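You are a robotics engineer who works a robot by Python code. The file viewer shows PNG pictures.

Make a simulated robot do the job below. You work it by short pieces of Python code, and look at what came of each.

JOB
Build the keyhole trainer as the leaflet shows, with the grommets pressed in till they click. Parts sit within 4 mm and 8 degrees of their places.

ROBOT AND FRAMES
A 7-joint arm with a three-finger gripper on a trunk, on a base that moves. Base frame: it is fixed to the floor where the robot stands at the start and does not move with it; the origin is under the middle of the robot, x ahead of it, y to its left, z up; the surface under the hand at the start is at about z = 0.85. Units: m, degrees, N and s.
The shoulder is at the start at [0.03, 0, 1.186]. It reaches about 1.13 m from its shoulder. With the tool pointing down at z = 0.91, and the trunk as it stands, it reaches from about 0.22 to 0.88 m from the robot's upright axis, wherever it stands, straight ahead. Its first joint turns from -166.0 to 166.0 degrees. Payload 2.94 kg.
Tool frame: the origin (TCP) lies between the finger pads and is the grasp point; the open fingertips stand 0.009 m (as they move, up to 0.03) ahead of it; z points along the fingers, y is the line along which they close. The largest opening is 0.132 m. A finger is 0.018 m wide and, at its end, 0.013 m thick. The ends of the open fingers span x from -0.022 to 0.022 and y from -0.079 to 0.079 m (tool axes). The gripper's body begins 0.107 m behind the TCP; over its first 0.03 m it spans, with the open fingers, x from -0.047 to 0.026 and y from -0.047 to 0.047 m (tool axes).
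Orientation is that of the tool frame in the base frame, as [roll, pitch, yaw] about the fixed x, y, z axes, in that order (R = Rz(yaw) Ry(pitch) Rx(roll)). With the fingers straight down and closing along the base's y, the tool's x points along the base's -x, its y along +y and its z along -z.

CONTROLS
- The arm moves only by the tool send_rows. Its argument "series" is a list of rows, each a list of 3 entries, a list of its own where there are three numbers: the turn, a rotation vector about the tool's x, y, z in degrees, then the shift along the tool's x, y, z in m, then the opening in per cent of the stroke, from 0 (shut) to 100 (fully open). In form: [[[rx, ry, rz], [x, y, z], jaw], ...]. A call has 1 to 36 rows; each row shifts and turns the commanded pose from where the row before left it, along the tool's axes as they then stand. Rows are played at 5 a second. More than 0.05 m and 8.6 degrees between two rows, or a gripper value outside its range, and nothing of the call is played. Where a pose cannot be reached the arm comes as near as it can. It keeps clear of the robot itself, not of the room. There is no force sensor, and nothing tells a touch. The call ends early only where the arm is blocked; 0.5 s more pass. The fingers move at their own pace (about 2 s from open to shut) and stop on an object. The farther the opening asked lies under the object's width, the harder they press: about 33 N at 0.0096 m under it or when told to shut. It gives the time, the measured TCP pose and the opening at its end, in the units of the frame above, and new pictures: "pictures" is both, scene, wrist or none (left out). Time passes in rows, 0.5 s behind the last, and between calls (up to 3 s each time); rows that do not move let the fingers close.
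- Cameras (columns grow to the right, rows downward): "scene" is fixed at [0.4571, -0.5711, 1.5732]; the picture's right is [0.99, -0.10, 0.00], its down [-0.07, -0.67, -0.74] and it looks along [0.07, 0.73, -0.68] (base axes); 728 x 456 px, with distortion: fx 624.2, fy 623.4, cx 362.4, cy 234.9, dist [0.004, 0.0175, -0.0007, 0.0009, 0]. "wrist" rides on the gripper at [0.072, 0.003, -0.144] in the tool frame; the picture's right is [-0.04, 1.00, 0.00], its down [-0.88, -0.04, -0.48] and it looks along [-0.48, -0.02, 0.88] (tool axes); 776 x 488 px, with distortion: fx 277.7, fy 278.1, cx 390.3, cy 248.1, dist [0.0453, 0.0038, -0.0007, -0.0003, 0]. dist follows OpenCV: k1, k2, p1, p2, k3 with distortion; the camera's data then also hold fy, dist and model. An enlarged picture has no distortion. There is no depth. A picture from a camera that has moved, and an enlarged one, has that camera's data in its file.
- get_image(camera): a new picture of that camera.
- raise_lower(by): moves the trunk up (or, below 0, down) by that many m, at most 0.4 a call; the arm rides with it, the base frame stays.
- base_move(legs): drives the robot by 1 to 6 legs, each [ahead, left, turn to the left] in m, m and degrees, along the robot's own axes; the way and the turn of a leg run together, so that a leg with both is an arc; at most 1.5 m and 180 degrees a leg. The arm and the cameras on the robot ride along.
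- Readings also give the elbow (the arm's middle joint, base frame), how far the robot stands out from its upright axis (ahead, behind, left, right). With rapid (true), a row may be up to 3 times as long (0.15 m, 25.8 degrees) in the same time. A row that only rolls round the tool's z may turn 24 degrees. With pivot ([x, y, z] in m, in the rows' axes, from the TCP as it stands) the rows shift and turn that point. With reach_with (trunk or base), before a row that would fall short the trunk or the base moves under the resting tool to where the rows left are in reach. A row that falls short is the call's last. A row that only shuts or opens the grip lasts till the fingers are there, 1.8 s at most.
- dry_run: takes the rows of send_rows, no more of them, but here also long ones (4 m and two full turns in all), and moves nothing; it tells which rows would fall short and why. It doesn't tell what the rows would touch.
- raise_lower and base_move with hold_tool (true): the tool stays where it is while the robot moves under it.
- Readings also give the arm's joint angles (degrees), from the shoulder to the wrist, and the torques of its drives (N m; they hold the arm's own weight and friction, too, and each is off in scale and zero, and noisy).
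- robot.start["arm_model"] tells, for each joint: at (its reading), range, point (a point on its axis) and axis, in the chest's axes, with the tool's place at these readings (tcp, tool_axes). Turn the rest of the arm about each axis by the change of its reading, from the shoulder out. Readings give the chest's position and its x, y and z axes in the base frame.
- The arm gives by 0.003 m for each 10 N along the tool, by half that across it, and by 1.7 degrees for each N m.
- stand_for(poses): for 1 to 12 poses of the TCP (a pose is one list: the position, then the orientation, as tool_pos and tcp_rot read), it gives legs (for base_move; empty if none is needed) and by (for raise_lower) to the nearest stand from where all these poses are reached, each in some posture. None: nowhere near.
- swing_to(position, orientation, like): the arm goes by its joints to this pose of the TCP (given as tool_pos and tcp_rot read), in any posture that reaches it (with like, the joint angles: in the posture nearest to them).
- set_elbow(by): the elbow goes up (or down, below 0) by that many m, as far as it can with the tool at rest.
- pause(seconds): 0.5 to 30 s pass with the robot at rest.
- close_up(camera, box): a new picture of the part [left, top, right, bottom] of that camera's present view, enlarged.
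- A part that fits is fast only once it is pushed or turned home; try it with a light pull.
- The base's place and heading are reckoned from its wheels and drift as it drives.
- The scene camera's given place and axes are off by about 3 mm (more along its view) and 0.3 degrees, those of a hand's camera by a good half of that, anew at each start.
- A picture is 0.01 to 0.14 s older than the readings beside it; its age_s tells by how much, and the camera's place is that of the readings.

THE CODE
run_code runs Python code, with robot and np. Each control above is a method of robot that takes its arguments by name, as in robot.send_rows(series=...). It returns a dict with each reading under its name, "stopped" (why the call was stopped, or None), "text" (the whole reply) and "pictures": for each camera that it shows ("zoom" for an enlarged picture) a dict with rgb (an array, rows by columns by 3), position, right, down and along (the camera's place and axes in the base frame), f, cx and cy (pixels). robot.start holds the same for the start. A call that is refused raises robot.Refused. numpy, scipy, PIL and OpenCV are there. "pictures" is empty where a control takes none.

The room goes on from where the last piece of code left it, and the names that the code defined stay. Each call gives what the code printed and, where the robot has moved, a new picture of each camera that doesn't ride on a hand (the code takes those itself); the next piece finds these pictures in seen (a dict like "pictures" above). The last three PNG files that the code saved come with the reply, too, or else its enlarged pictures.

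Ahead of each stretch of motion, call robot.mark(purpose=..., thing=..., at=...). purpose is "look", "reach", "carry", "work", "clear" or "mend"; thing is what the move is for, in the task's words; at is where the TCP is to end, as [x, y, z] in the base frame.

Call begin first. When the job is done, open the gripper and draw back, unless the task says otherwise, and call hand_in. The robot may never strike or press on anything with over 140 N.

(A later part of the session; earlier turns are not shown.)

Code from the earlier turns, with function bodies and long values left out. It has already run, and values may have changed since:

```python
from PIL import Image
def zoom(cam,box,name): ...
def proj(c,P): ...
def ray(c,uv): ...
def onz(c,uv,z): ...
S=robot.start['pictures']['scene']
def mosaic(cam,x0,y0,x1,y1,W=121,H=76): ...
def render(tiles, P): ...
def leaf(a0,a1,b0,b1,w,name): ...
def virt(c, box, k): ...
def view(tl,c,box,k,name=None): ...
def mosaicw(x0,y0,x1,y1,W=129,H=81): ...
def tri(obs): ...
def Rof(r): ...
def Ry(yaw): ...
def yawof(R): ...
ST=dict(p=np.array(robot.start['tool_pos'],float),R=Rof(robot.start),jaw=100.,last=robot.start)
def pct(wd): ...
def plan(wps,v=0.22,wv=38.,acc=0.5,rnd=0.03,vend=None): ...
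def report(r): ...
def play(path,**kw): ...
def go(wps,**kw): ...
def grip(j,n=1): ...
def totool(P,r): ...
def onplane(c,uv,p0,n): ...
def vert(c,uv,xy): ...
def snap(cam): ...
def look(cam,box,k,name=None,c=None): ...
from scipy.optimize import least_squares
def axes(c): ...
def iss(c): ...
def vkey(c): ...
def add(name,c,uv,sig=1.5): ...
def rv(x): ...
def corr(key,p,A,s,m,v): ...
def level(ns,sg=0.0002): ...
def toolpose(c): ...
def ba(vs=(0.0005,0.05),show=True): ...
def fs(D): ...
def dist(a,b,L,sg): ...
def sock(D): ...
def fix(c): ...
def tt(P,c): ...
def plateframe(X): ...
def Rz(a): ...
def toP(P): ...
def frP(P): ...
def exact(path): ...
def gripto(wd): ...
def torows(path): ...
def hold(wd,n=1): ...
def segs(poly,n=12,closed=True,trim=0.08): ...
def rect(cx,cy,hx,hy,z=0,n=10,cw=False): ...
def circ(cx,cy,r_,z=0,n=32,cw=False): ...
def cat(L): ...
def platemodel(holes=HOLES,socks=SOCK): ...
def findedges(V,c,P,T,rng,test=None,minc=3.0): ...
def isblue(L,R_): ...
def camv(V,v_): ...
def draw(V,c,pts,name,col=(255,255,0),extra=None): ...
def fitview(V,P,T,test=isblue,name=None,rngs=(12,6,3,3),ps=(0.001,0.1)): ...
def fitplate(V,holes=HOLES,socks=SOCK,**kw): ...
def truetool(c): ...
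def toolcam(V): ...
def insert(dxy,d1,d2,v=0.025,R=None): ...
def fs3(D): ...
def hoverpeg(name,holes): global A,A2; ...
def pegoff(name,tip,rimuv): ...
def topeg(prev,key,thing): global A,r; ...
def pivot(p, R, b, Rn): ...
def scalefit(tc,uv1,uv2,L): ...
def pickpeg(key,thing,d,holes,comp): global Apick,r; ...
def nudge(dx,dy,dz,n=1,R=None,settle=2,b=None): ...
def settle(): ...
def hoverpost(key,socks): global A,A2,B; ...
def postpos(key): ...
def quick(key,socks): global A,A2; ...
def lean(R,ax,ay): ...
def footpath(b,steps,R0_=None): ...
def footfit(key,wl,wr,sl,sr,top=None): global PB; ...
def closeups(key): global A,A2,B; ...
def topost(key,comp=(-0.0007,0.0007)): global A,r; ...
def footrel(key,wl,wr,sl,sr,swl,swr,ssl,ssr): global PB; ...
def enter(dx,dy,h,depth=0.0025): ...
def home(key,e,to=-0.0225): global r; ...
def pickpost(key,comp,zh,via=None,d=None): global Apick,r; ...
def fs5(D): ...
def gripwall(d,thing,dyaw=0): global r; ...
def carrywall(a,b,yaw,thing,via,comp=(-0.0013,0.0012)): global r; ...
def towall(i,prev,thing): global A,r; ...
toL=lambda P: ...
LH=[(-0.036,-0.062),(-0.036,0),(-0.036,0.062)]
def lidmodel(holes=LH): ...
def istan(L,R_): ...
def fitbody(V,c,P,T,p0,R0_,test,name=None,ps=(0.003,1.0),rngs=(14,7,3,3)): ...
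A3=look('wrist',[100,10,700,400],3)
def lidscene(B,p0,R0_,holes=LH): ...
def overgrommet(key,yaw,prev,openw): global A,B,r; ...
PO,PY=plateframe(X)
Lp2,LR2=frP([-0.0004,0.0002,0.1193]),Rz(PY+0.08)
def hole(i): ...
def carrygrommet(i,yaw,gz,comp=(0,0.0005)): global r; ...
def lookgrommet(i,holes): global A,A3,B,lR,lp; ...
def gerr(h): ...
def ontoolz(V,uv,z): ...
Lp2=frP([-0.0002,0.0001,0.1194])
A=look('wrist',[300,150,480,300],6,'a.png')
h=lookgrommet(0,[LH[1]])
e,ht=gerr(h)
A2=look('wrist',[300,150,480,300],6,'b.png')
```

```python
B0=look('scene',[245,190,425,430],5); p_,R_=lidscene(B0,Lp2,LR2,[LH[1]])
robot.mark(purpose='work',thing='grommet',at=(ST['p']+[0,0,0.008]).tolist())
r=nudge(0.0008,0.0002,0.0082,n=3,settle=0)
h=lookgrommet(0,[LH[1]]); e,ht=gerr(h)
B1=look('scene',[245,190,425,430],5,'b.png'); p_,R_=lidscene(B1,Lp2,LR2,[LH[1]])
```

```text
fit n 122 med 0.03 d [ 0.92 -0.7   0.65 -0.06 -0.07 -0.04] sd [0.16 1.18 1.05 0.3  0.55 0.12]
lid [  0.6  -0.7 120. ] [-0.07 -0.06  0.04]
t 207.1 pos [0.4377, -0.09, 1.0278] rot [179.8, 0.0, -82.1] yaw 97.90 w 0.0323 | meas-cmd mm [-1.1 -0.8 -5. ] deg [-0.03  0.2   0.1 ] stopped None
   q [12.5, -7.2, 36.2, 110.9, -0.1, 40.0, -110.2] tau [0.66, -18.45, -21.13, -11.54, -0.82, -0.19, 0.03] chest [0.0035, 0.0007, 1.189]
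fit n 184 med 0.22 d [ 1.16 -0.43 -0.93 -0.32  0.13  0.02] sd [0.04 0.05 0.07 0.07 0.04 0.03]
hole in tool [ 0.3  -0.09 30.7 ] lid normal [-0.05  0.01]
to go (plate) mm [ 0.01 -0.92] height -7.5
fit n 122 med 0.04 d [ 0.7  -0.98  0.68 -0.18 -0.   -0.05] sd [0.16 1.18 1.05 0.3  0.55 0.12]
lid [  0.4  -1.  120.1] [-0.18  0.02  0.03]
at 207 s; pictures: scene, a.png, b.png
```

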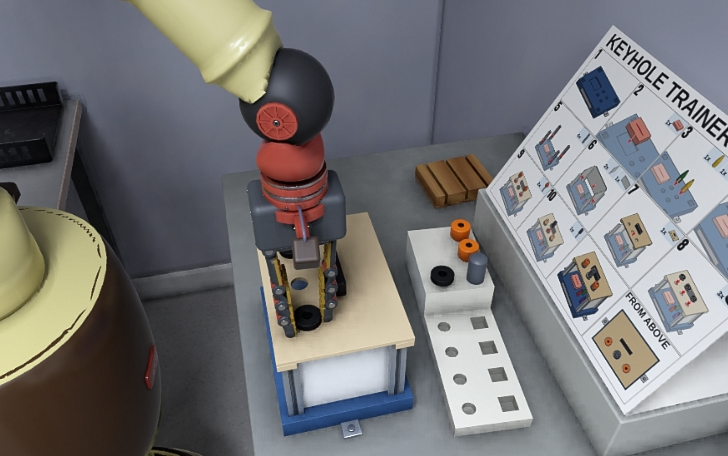

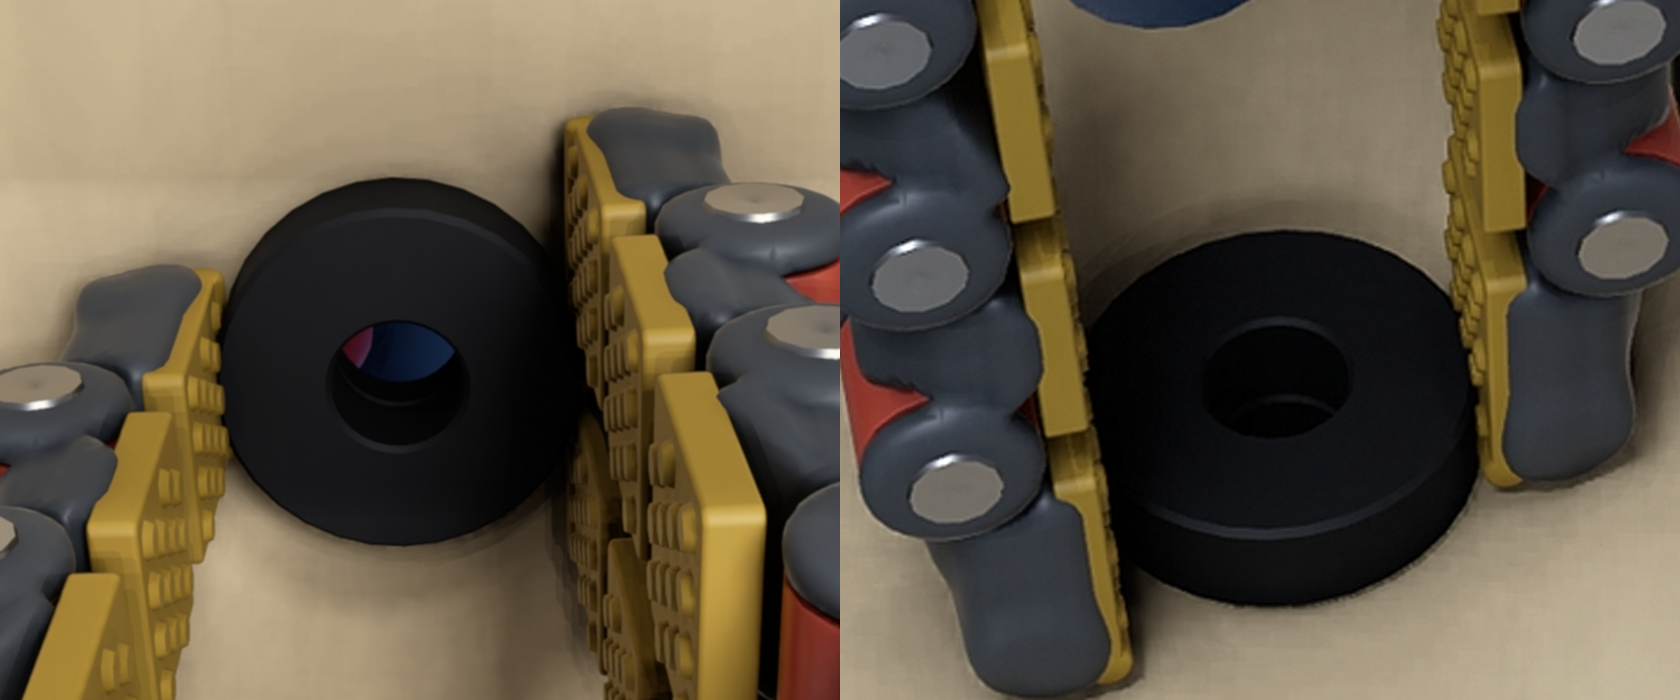

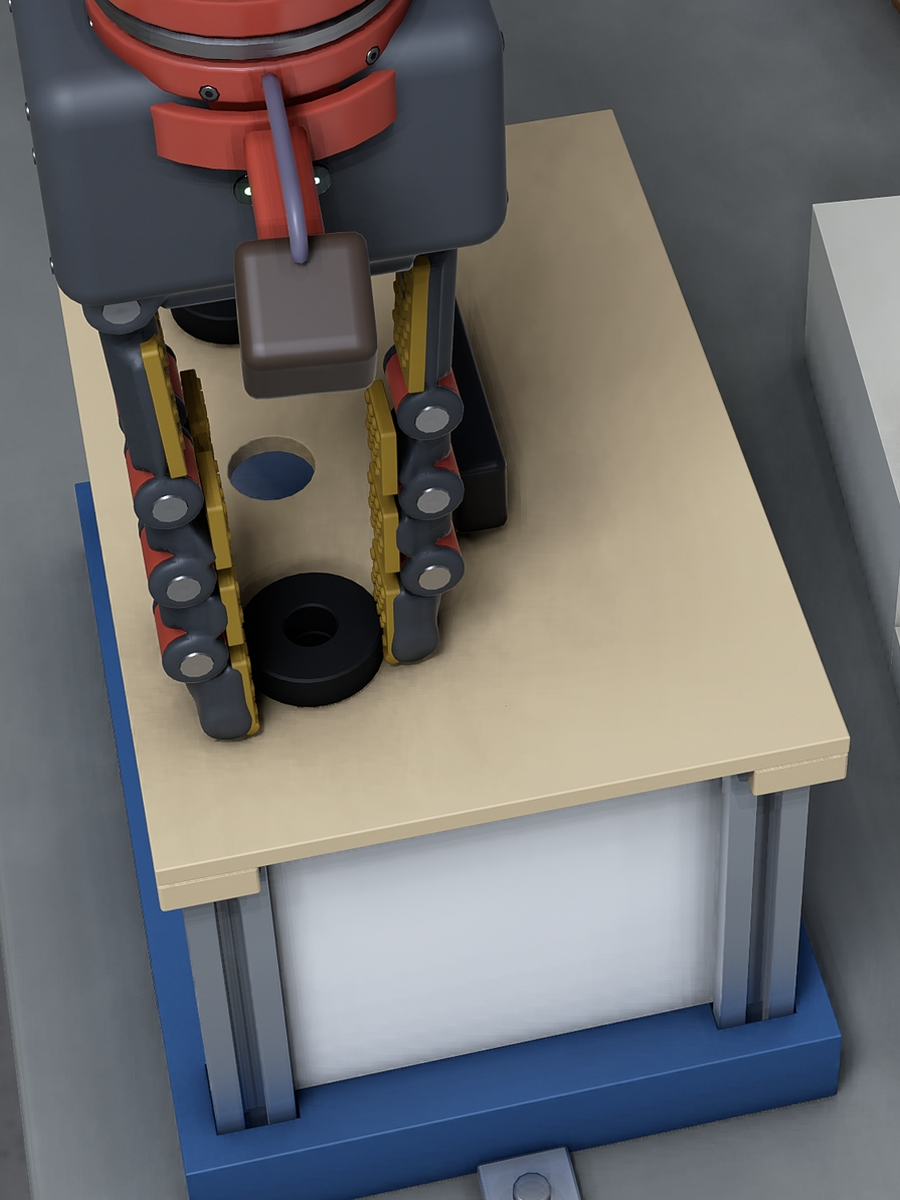

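```python
r=nudge(-0.0002,0.0004,0.0022,n=1,settle=0)
h=lookgrommet(0,[LH[1]]); e,ht=gerr(h)
B1=look('scene',[245,190,425,430],5,'b.png'); p_,R_=lidscene(B1,Lp2,LR2,[LH[1]])
```

```text
t 207.8 pos [0.4378, -0.0898, 1.0309] rot [179.5, -0.4, -82.2] yaw 97.80 w 0.0323 | meas-cmd mm [-0.8 -0.9 -4.1] deg [-0.46  0.44 -0.  ] stopped None
   q [12.2, -7.3, 36.0, 110.9, -0.6, 40.4, -109.4] tau [0.71, -18.79, -21.02, -12.32, -0.68, -0.08, 0.1] chest [0.0037, 0.0007, 1.1891]
fit n 184 med 0.18 d [-0.19 -0.94 -1.65 -0.36  0.72  0.13] sd [0.04 0.05 0.07 0.07 0.04 0.03]
hole in tool [ 0.31 -0.09 30.77] lid normal [-0.27  0.02]
to go (plate) mm [ 0.01 -0.96] height -7.43
fit n 123 med 0.06 d [ 0.52 -0.59  1.75 -0.63  0.08 -0.11] sd [0.16 1.19 1.05 0.3  0.54 0.12]
lid [  0.2  -0.6 121.1] [-0.61  0.17 -0.03]
at 208 s; pictures: scene, a.png, b.png
```

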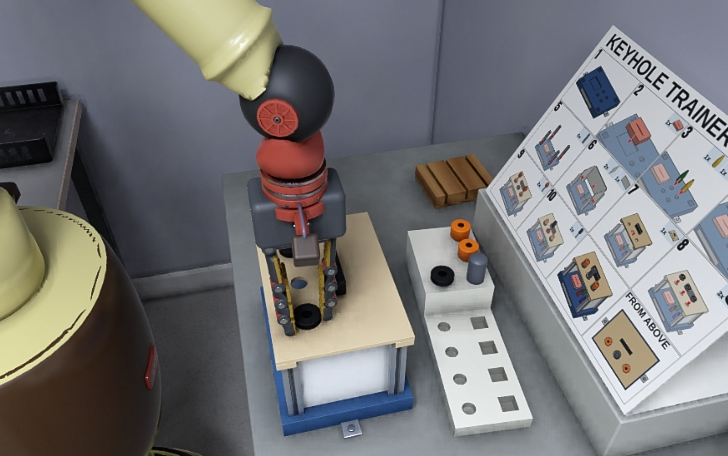

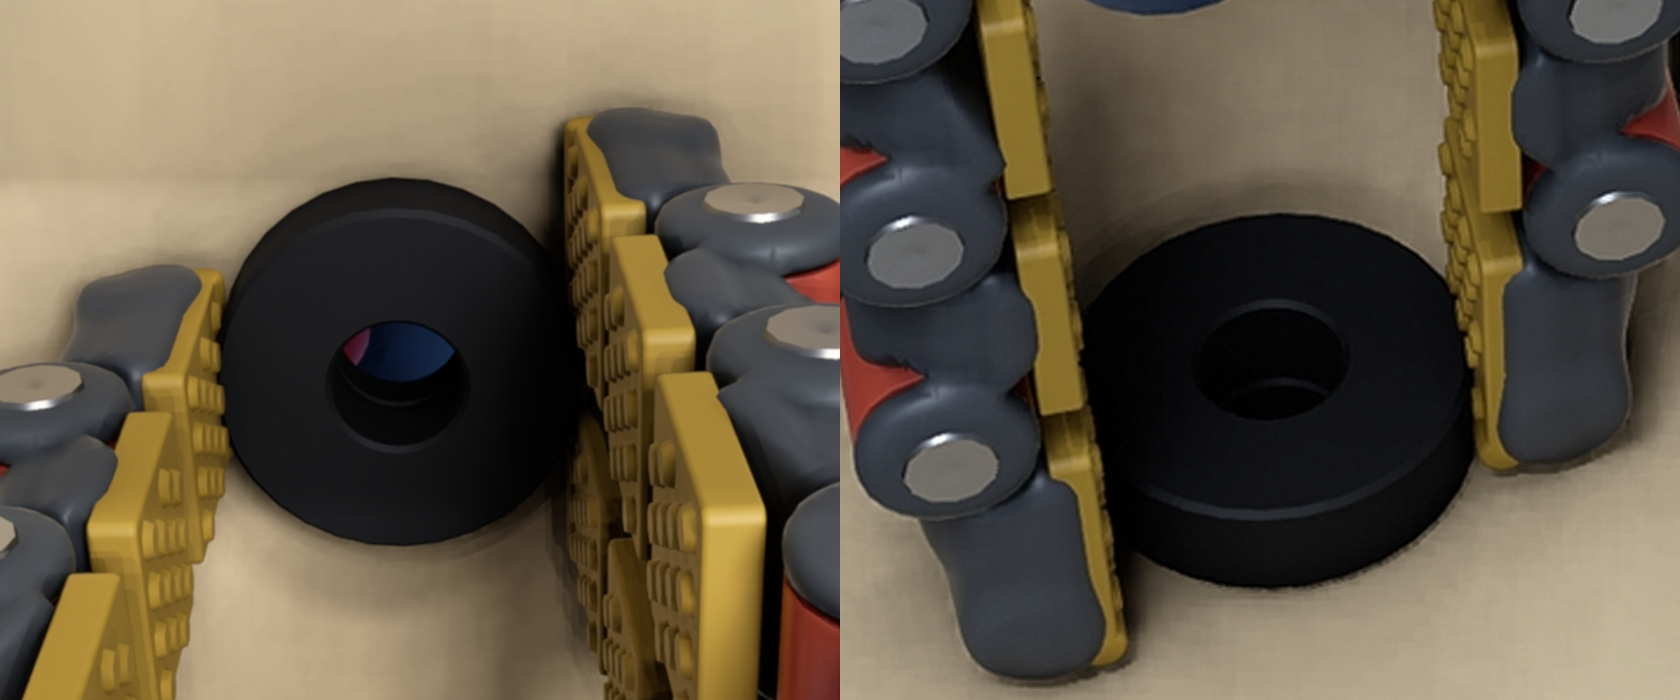

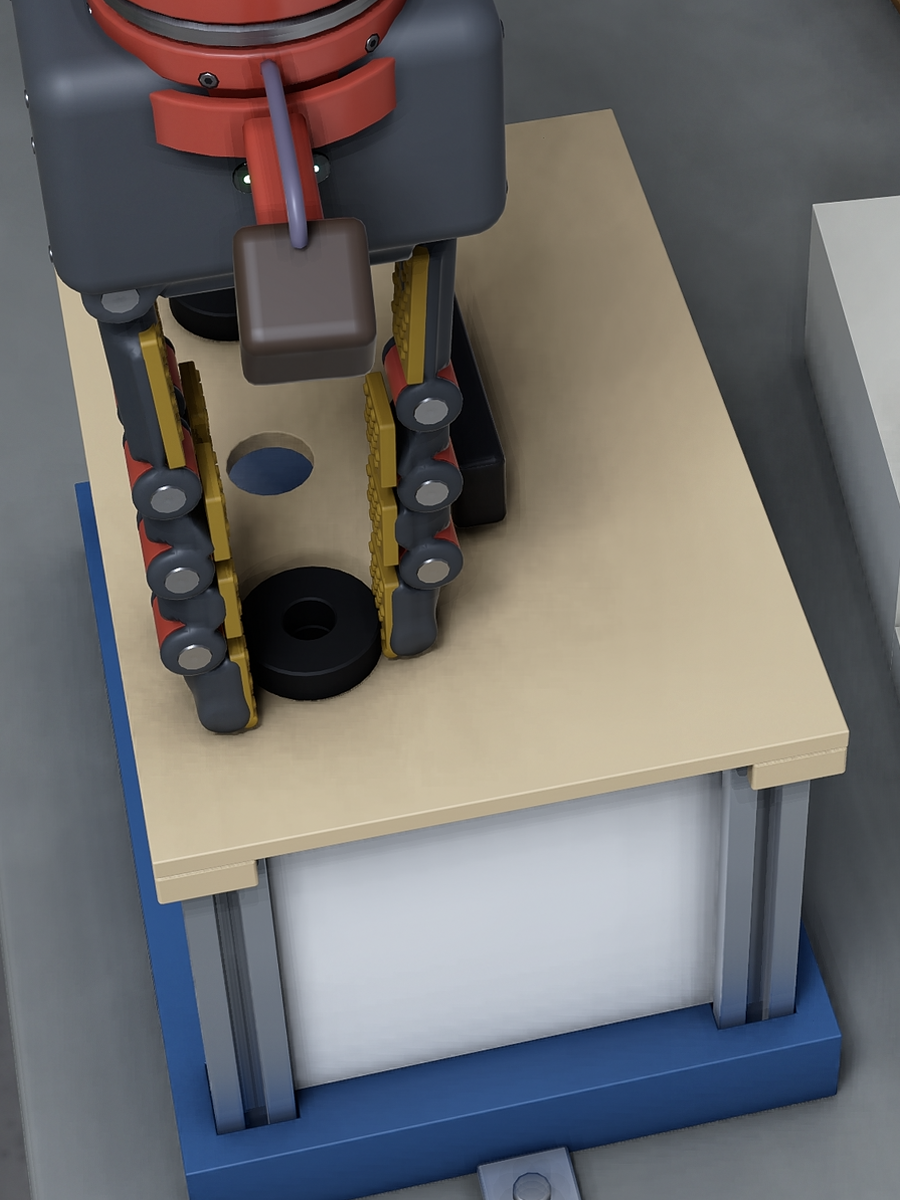

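```python
r=nudge(-0.0003,0.0005,-0.0036,n=2,settle=0)
B1=look('scene',[245,190,425,430],5); p_,R_=lidscene(B1,Lp2,LR2,[LH[1]])
if abs(toP(p_)[2]-0.12)<0.0006:
    overgrommet('g3',7.8,'grommet',0.041)
    B=look('scene',[245,190,425,430],5,'b.png'); p_,R_=lidscene(B,Lp2,LR2,[LH[1]])
```

```text
t 208.6 pos [0.4369, -0.0887, 1.0278] rot [179.9, 0.0, -82.3] yaw 97.70 w 0.0323 | meas-cmd mm [-1.3 -0.3 -3.6] deg [-0.01  0.1  -0.1 ] stopped None
   q [12.4, -7.3, 36.2, 111.1, 0.0, 40.0, -110.1] tau [0.33, -17.35, -20.28, -11.64, -0.65, -0.11, -0.02] chest [0.0035, 0.0005, 1.1891]
fit n 122 med 0.02 d [ 0.16 -0.17  0.75 -0.07 -0.02 -0.24] sd [0.16 1.17 1.04 0.3  0.55 0.12]
lid [ -0.1  -0.1 120.2] [-0.07 -0.01 -0.16]
t 209.5 pos [0.4371, -0.0886, 1.0281] rot [179.8, 0.0, -82.3] yaw 97.70 w 0.0402 | meas-cmd mm [-1.1 -0.2 -3.3] deg [-0.03  0.2  -0.1 ] stopped None
   q [12.4, -7.3, 36.2, 111.0, 0.0, 40.1, -110.1] tau [1.02, -16.9, -19.5, -11.0, -0.66, -0.26, -0.05] chest [0.0034, 0.0007, 1.1891]
t 213.9 pos [0.6285, 0.0344, 0.9722] rot [179.8, -0.1, -172.3] yaw 7.70 w 0.0402 | meas-cmd mm [-1.5  1.9 -3.8] deg [ 0.18  0.13 -0.1 ] stopped None
   q [-3.1, 19.3, 31.7, 84.5, 0.3, 44.3, -4.8] tau [1.23, -29.65, -23.36, -11.28, -0.53, -0.24, -0.08] chest [0.0064, 0.0017, 1.1887]
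fit n 170 med 0.02 d [ 0.22 -0.41  0.53 -0.09 -0.03 -0.3 ] sd [0.14 0.93 0.82 0.19 0.3  0.11]
lid [ -0.   -0.3 119.9] [-0.09 -0.02 -0.22]
at 214 s; pictures: scene, a.png, b.png
```

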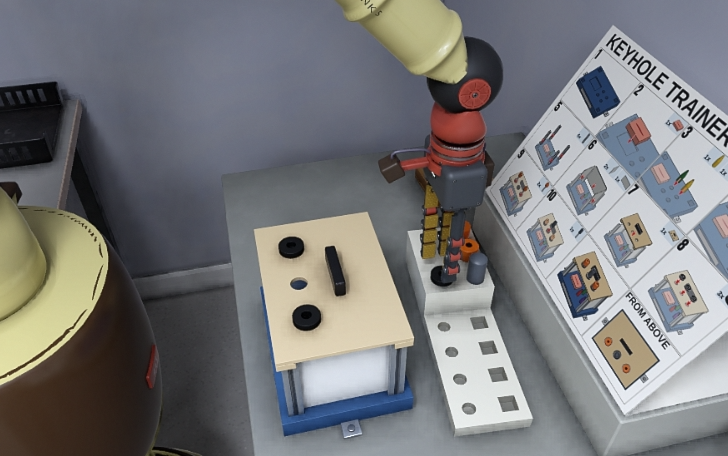

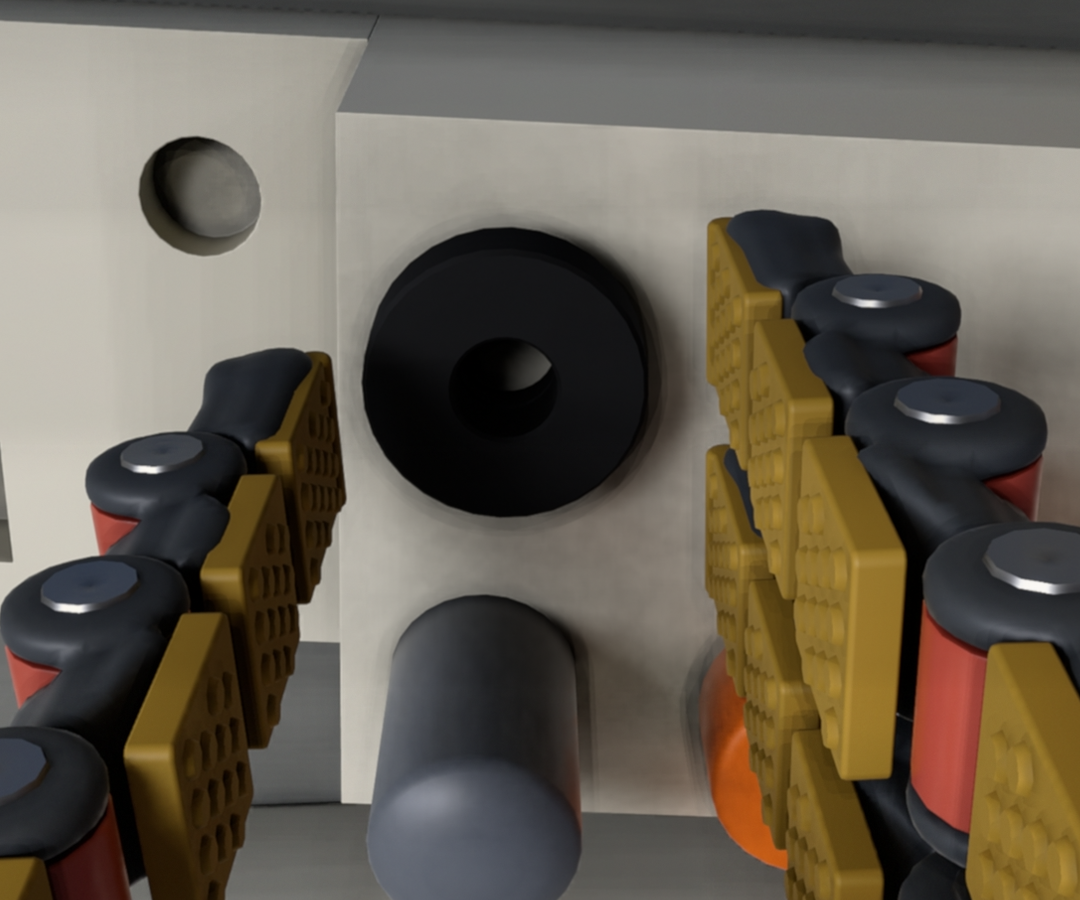

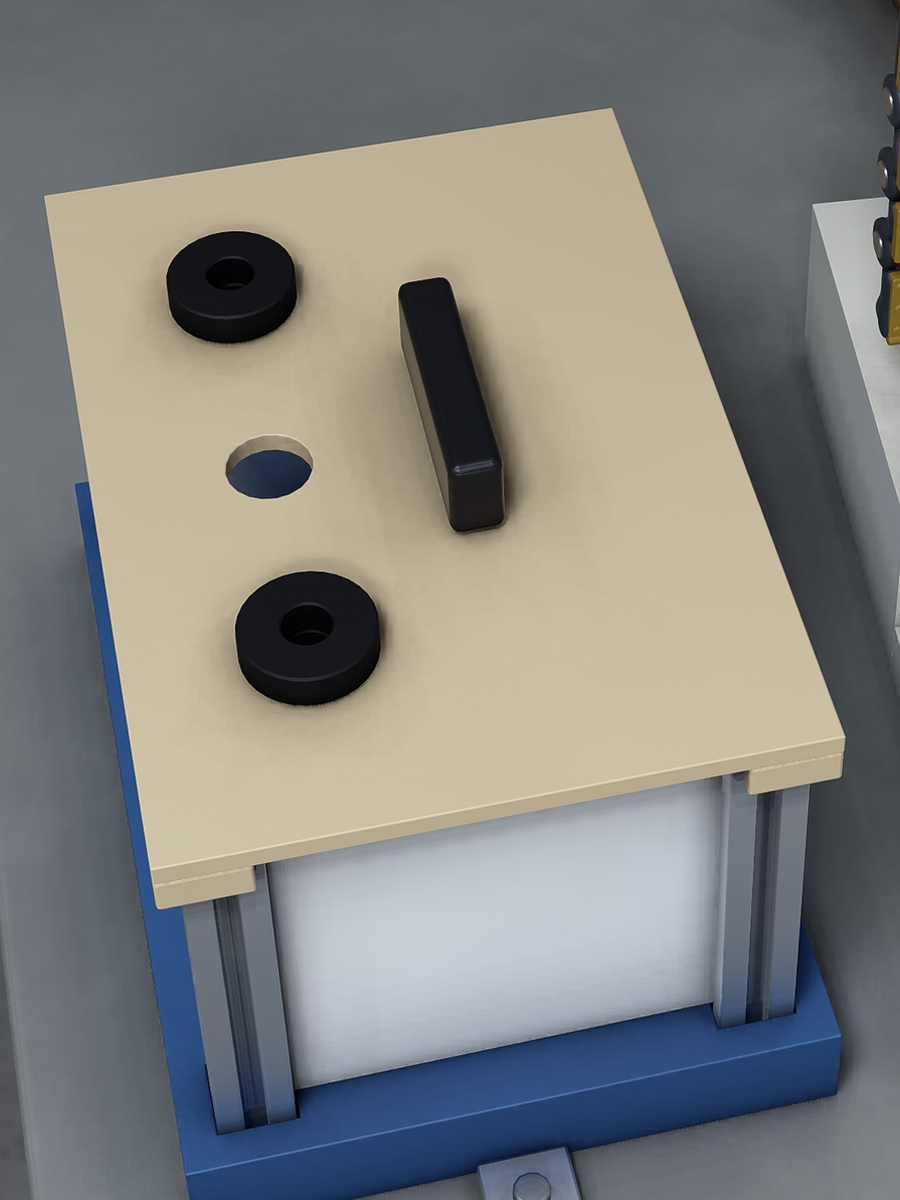

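```python
def gromfit(V,c,lp_,lR_,i,arcs):
    # silhouette fit: far arc of the top rim, near arc of the bottom rim
    out=[]
    for (z0,a0,a1) in arcs:
        best=[]
        a=np.radians(np.linspace(a0,a1,25))
        def pts(x): return lp_+(np.c_[LH[i][0]+0.017*np.cos(a)+x[0],LH[i][1]+0.017*np.sin(a),np.full(len(a),x[1])])@lR_.T
        g=V['rgb'].astype(float).mean(2)
        from scipy.ndimage import map_coordinates
        ctr=proj(c,lp_+lR_@np.array([*LH[i],z0]))[0]
        uv=proj(c,pts([0,z0])); n=uv-ctr; n/=np.linalg.norm(n,axis=1)[:,None]
        s=np.linspace(-25,25,201); E=[]
        for u,nn in zip(uv,n):
            pr=map_coordinates(g,[(u[1]+s*nn[1]),(u[0]+s*nn[0])],order=1); d=np.diff(pr); k=d.argmax(); w=np.clip(d[max(0,k-8):k+9],0,None); E.append(u+nn*((s[:-1]+0.125)[max(0,k-8):k+9]*w).sum()/w.sum())
        E=np.array(E)
        def res(x):
            P=onplane(c,E,lp_+lR_[:,2]*x[1],lR_[:,2]); q=(P-lp_)@lR_; return np.hypot(q[:,0]-LH[i][0]-x[0],q[:,1]-LH[i][1])-0.017
        so=least_squares(res,[0,z0],x_scale=1e-3,loss='soft_l1',f_scale=1e-4); out.append((np.round(so.x*1000,2),round(np.std(res(so.x))*1000,2)))
    return out
for i in (0,2):
    uv=proj(fix(S),hole(i))[0]
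    V=look('scene',[int(uv[0]-20),int(uv[1]-20),int(uv[0]+20),int(uv[1]+14)],12,f'g{i}.png')
    try: print(i,gromfit(V,fix(V),p_,R_,i,[(0.0095,20,150),(0.0003,205,325)]))
    except Exception as ex: print(ex)
print(np.round(ontoolz(A,(502.5,389),0.0402)*1000,2), np.linalg.norm(ontoolz(A,(363,383),0.041)-ontoolz(A,(647,378),0.041)))
```

```text
0 [(array([0.13, 9.52]), np.float64(0.03)), (array([0.12, 0.94]), np.float64(0.13))]
2 [(array([0.16, 9.65]), np.float64(0.06)), (array([0.33, 0.77]), np.float64(0.19))]
[-0.71 -2.47 40.2 ] 0.03347913136771707
at 214 s; pictures: g0.png, g2.png
```

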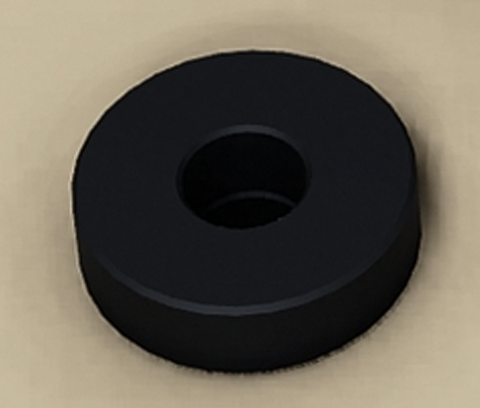

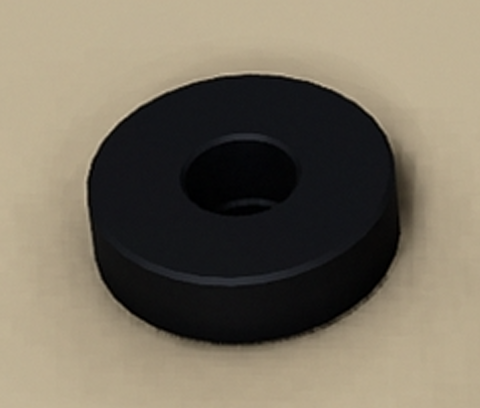

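```python
Lp2=frP([-0.0001,-0.0001,0.1194]); LR2=Rz(PY-0.1)
tgt=ST['p']+np.array([0.0003,-0.0007,-0.0186])
robot.mark(purpose='reach',thing='grommet',at=tgt.tolist())
r=go([(tgt+[0,0,0.012],None,None,0.05),(tgt,None,None,0.04)],rnd=0.004)
A=look('wrist',[300,150,480,300],6)
def bright(V,name,g=0.5): Image.fromarray((255*(V['rgb']/255.)**g).astype(np.uint8)).save(name)
bright(A,'a.png')
B=look('scene',[410,230,505,310],9); bright(B,'b.png')
```

```text
t 214.9 pos [0.6298, 0.0325, 0.9547] rot [179.8, -0.1, -172.3] yaw 7.70 w 0.0402 | meas-cmd mm [-0.5  0.7 -2.7] deg [ 0.18  0.13 -0.1 ] stopped None
   q [-3.0, 20.6, 32.4, 84.1, 0.3, 42.6, -5.0] tau [1.12, -30.26, -23.26, -10.82, -0.64, -0.27, -0.04] chest [0.0066, 0.0017, 1.1887]
at 215 s; pictures: scene, a.png, b.png
```

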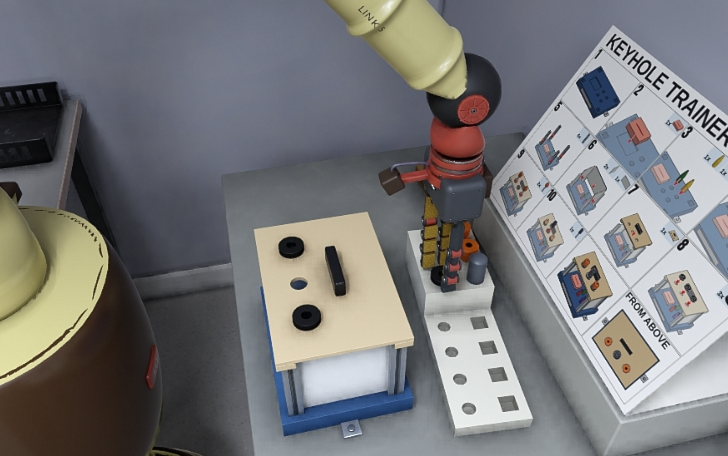

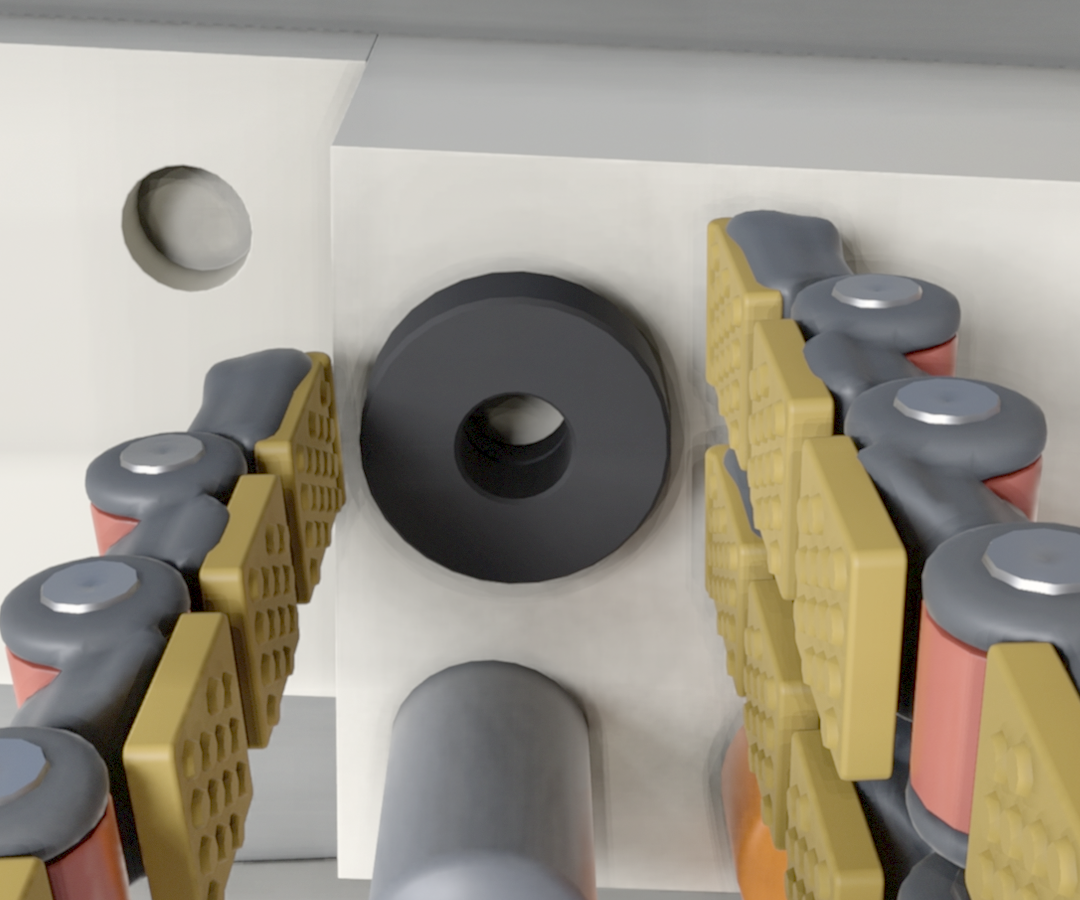

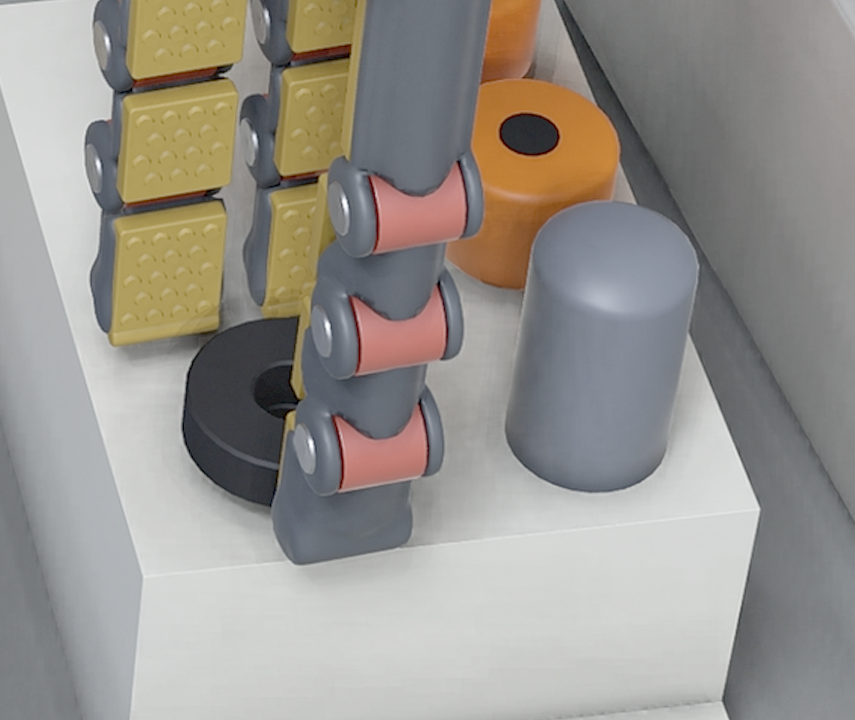

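```python
from scipy.ndimage import map_coordinates
def radial(V,ctr,angs,r0,r1,sign=1):
    g=V['rgb'].astype(float).mean(2); s=np.arange(r0,r1,0.25); E=[]
    for a in np.radians(angs):
        nn=np.array([np.cos(a),np.sin(a)]); pr=map_coordinates(g,[ctr[1]+s*nn[1],ctr[0]+s*nn[0]],order=1); d=sign*np.diff(pr); k=d.argmax(); w=np.clip(d[max(0,k-10):k+11],0,None)
        E.append(np.array(ctr)+nn*((s[:-1]+0.125)[max(0,k-10):k+11]*w).sum()/w.sum())
    return np.array(E)
def circfit(V,E,rad,z0):
    tc=toolcam(V)
    def res(x): P=onz(tc,E,x[2]); return (np.hypot(P[:,0]-x[0],P[:,1]-x[1])-rad)/(x[2]+0.144)*0.165
    so=least_squares(res,[0,0,z0],x_scale=1e-3,loss='soft_l1',f_scale=1e-4); return np.round(so.x*1000,2),round(np.std(res(so.x))*1000,2)
for V,c in ((A2,(521,445)),(A,(515,443))):
    E=radial(V,c,np.arange(35,146,3),120,175); E2=radial(V,c,np.arange(220,321,3),140,190)
    print(circfit(V,E,0.017,0.022),circfit(V,E2,0.017,0.031))
E=radial(A,(515,443),np.arange(0,181,3),120,175); print(circfit(A,E,0.017,0.022))
```

```text
(array([-0.3 , -0.08, 21.54]), np.float64(0.03)) (array([-0.45, -0.09, 30.33]), np.float64(0.37))
(array([-0.68, -0.77, 23.35]), np.float64(0.02)) (array([ 4.88,  0.5 , 14.06]), np.float64(0.21))
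(array([-0.22, -0.66, 22.49]), np.float64(0.42))
at 215 s; pictures: none, as the robot has not moved
```

```python
ST['jaw']=pct(0.0275)
r=nudge(0,-0.0002,-0.0015,n=1,settle=2)
A=look('wrist',[300,150,480,300],6); bright(A,'a.png')
E=radial(A,(521,448),np.arange(35,146,3),120,175);E2=radial(A,(521,448),np.arange(220,321,3),140,190); print(circfit(A,E,0.017,0.022),circfit(A,E2,0.017,0.031))
```

```text
t 215.7 pos [0.629, 0.0332, 0.9532] rot [179.9, -0.2, -172.3] yaw 7.70 w 0.0331 | meas-cmd mm [-1.4  1.6 -2.7] deg [ 0.07  0.21 -0.1 ] stopped None
   q [-3.0, 20.8, 32.4, 83.9, 0.3, 42.6, -4.9] tau [0.83, -29.23, -24.08, -11.54, -0.54, -0.26, 0.0] chest [0.0064, 0.0017, 1.1887]
(array([-0.21,  0.43, 22.02]), np.float64(0.03)) (array([ 5.21,  1.57, 13.25]), np.float64(0.21))
at 216 s; pictures: scene, a.png
```

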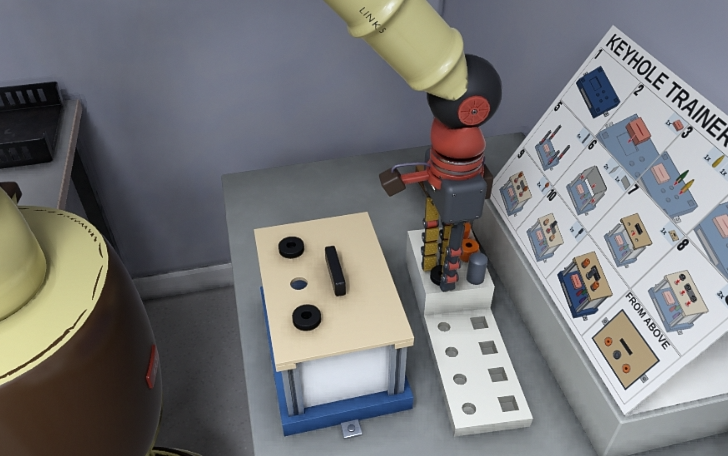

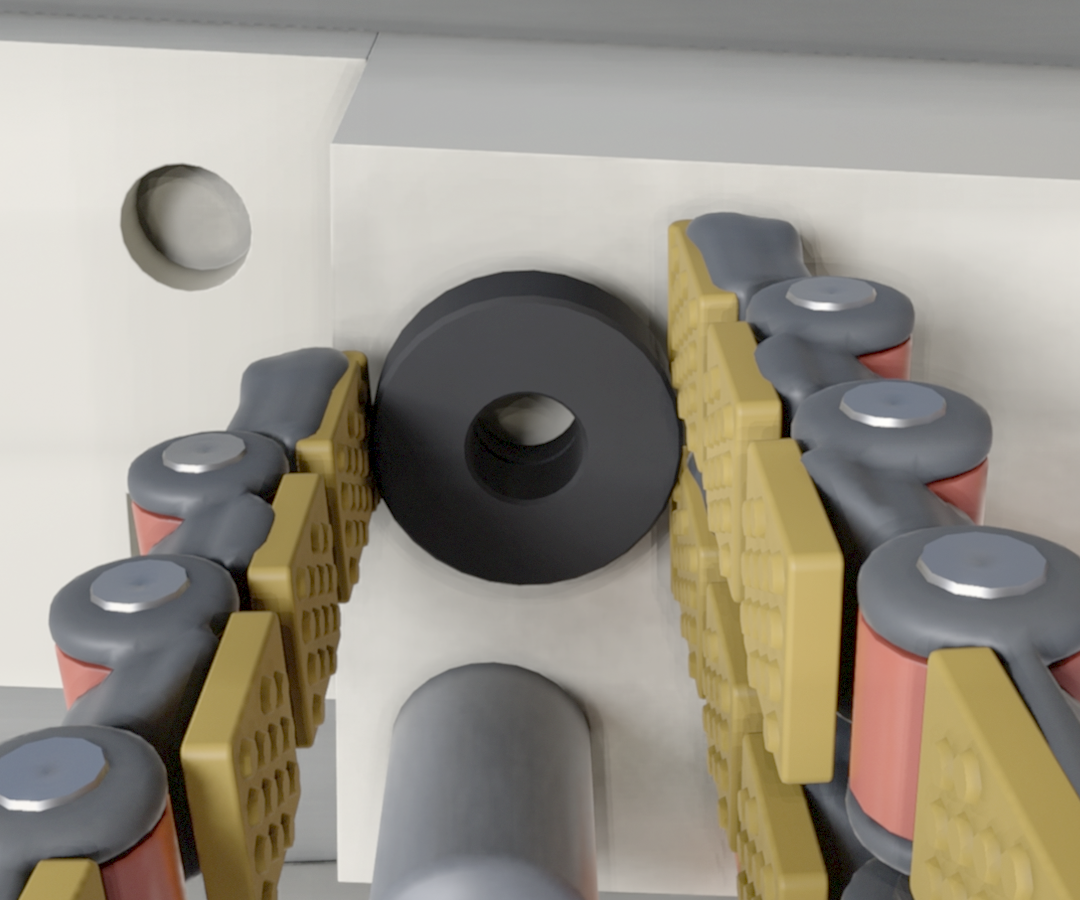

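```python
A=look('wrist',[300,150,480,300],6); bright(A,'a.png')
E=radial(A,(521,448),np.arange(35,146,3),120,175);E2=radial(A,(521,448),np.arange(220,321,3),140,190); print(circfit(A,E,0.017,0.022),circfit(A,E2,0.017,0.031))
bright(A2,'b.png')
```

```text
(array([-0.23,  0.43, 22.05]), np.float64(0.02)) (array([ 5.65,  1.66, 11.85]), np.float64(0.21))
at 216 s; pictures: a.png, b.png
```

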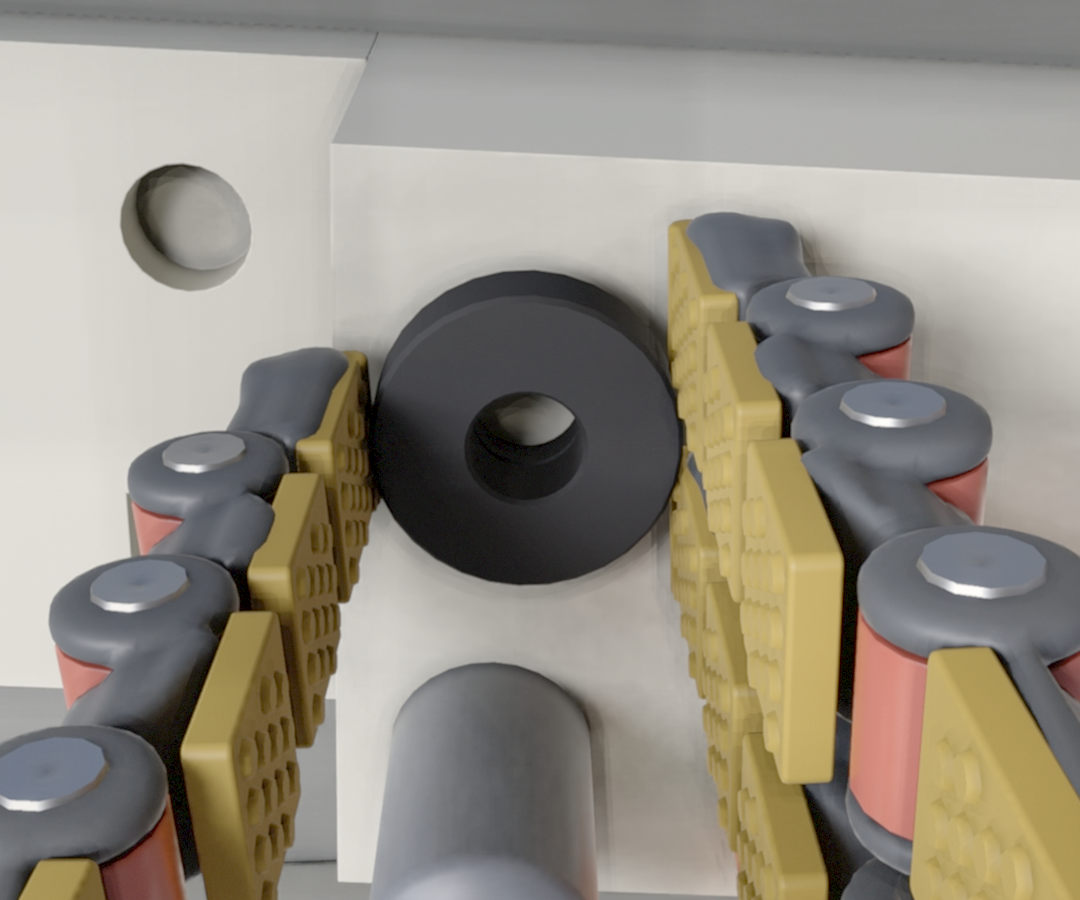

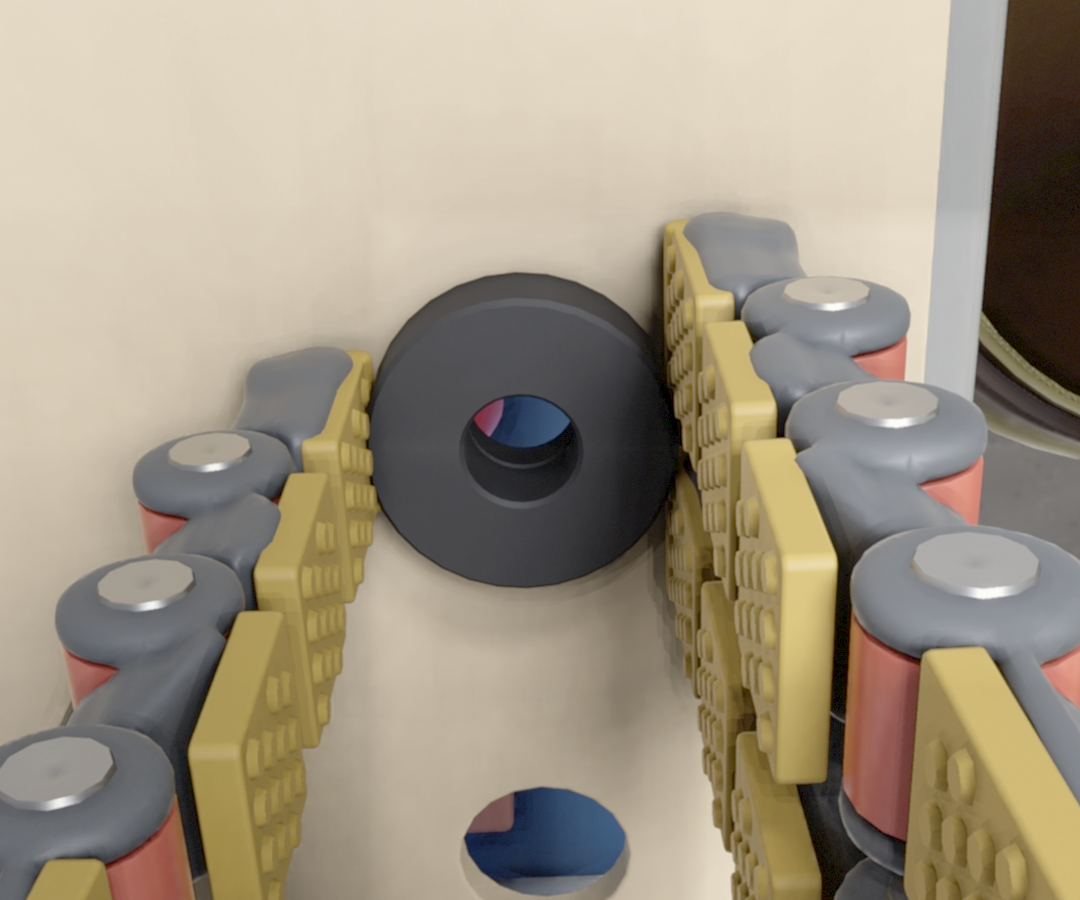

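```python
GT=np.array([-0.0002,0.0004,0.0216])
carrygrommet(1,7.8,0.0216,comp=(0.0004,-0.0003))
h=lookgrommet(1,[]); e,ht=gerr(h)
A2=look('wrist',[300,150,480,300],6)
E=radial(A2,(521,448),np.arange(35,146,3),120,175);E2=radial(A2,(521,448),np.arange(220,321,3),140,190); print(circfit(A2,E,0.017,0.022),circfit(A2,E2,0.017,0.031))
Image.fromarray(A3['rgb']).save('b.png')
```

```text
t 218.9 pos [0.4293, -0.0284, 1.0381] rot [179.9, -0.2, -172.3] yaw 7.70 w 0.0331 | meas-cmd mm [-0.3  0.5 -3.5] deg [ 0.07  0.21 -0.1 ] stopped None
   q [4.4, -10.1, 35.8, 113.3, 0.3, 40.8, -12.2] tau [0.96, -16.38, -19.68, -10.75, -0.75, -0.29, -0.02] chest [0.0032, 0.0003, 1.1898]
fit n 177 med 0.18 d [-0.17  0.68  1.53  0.13  0.12  0.07] sd [0.03 0.2  0.05 0.15 0.05 0.03]
hole in tool [ 0.71  1.61 42.16] lid normal [0.11 0.39]
to go (plate) mm [-0.92  1.24] height 4.05
(array([-0.56,  0.45, 22.62]), np.float64(0.02)) (array([ 5.65,  1.75, 11.86]), np.float64(0.44))
at 219 s; pictures: scene, a.png, b.png
```

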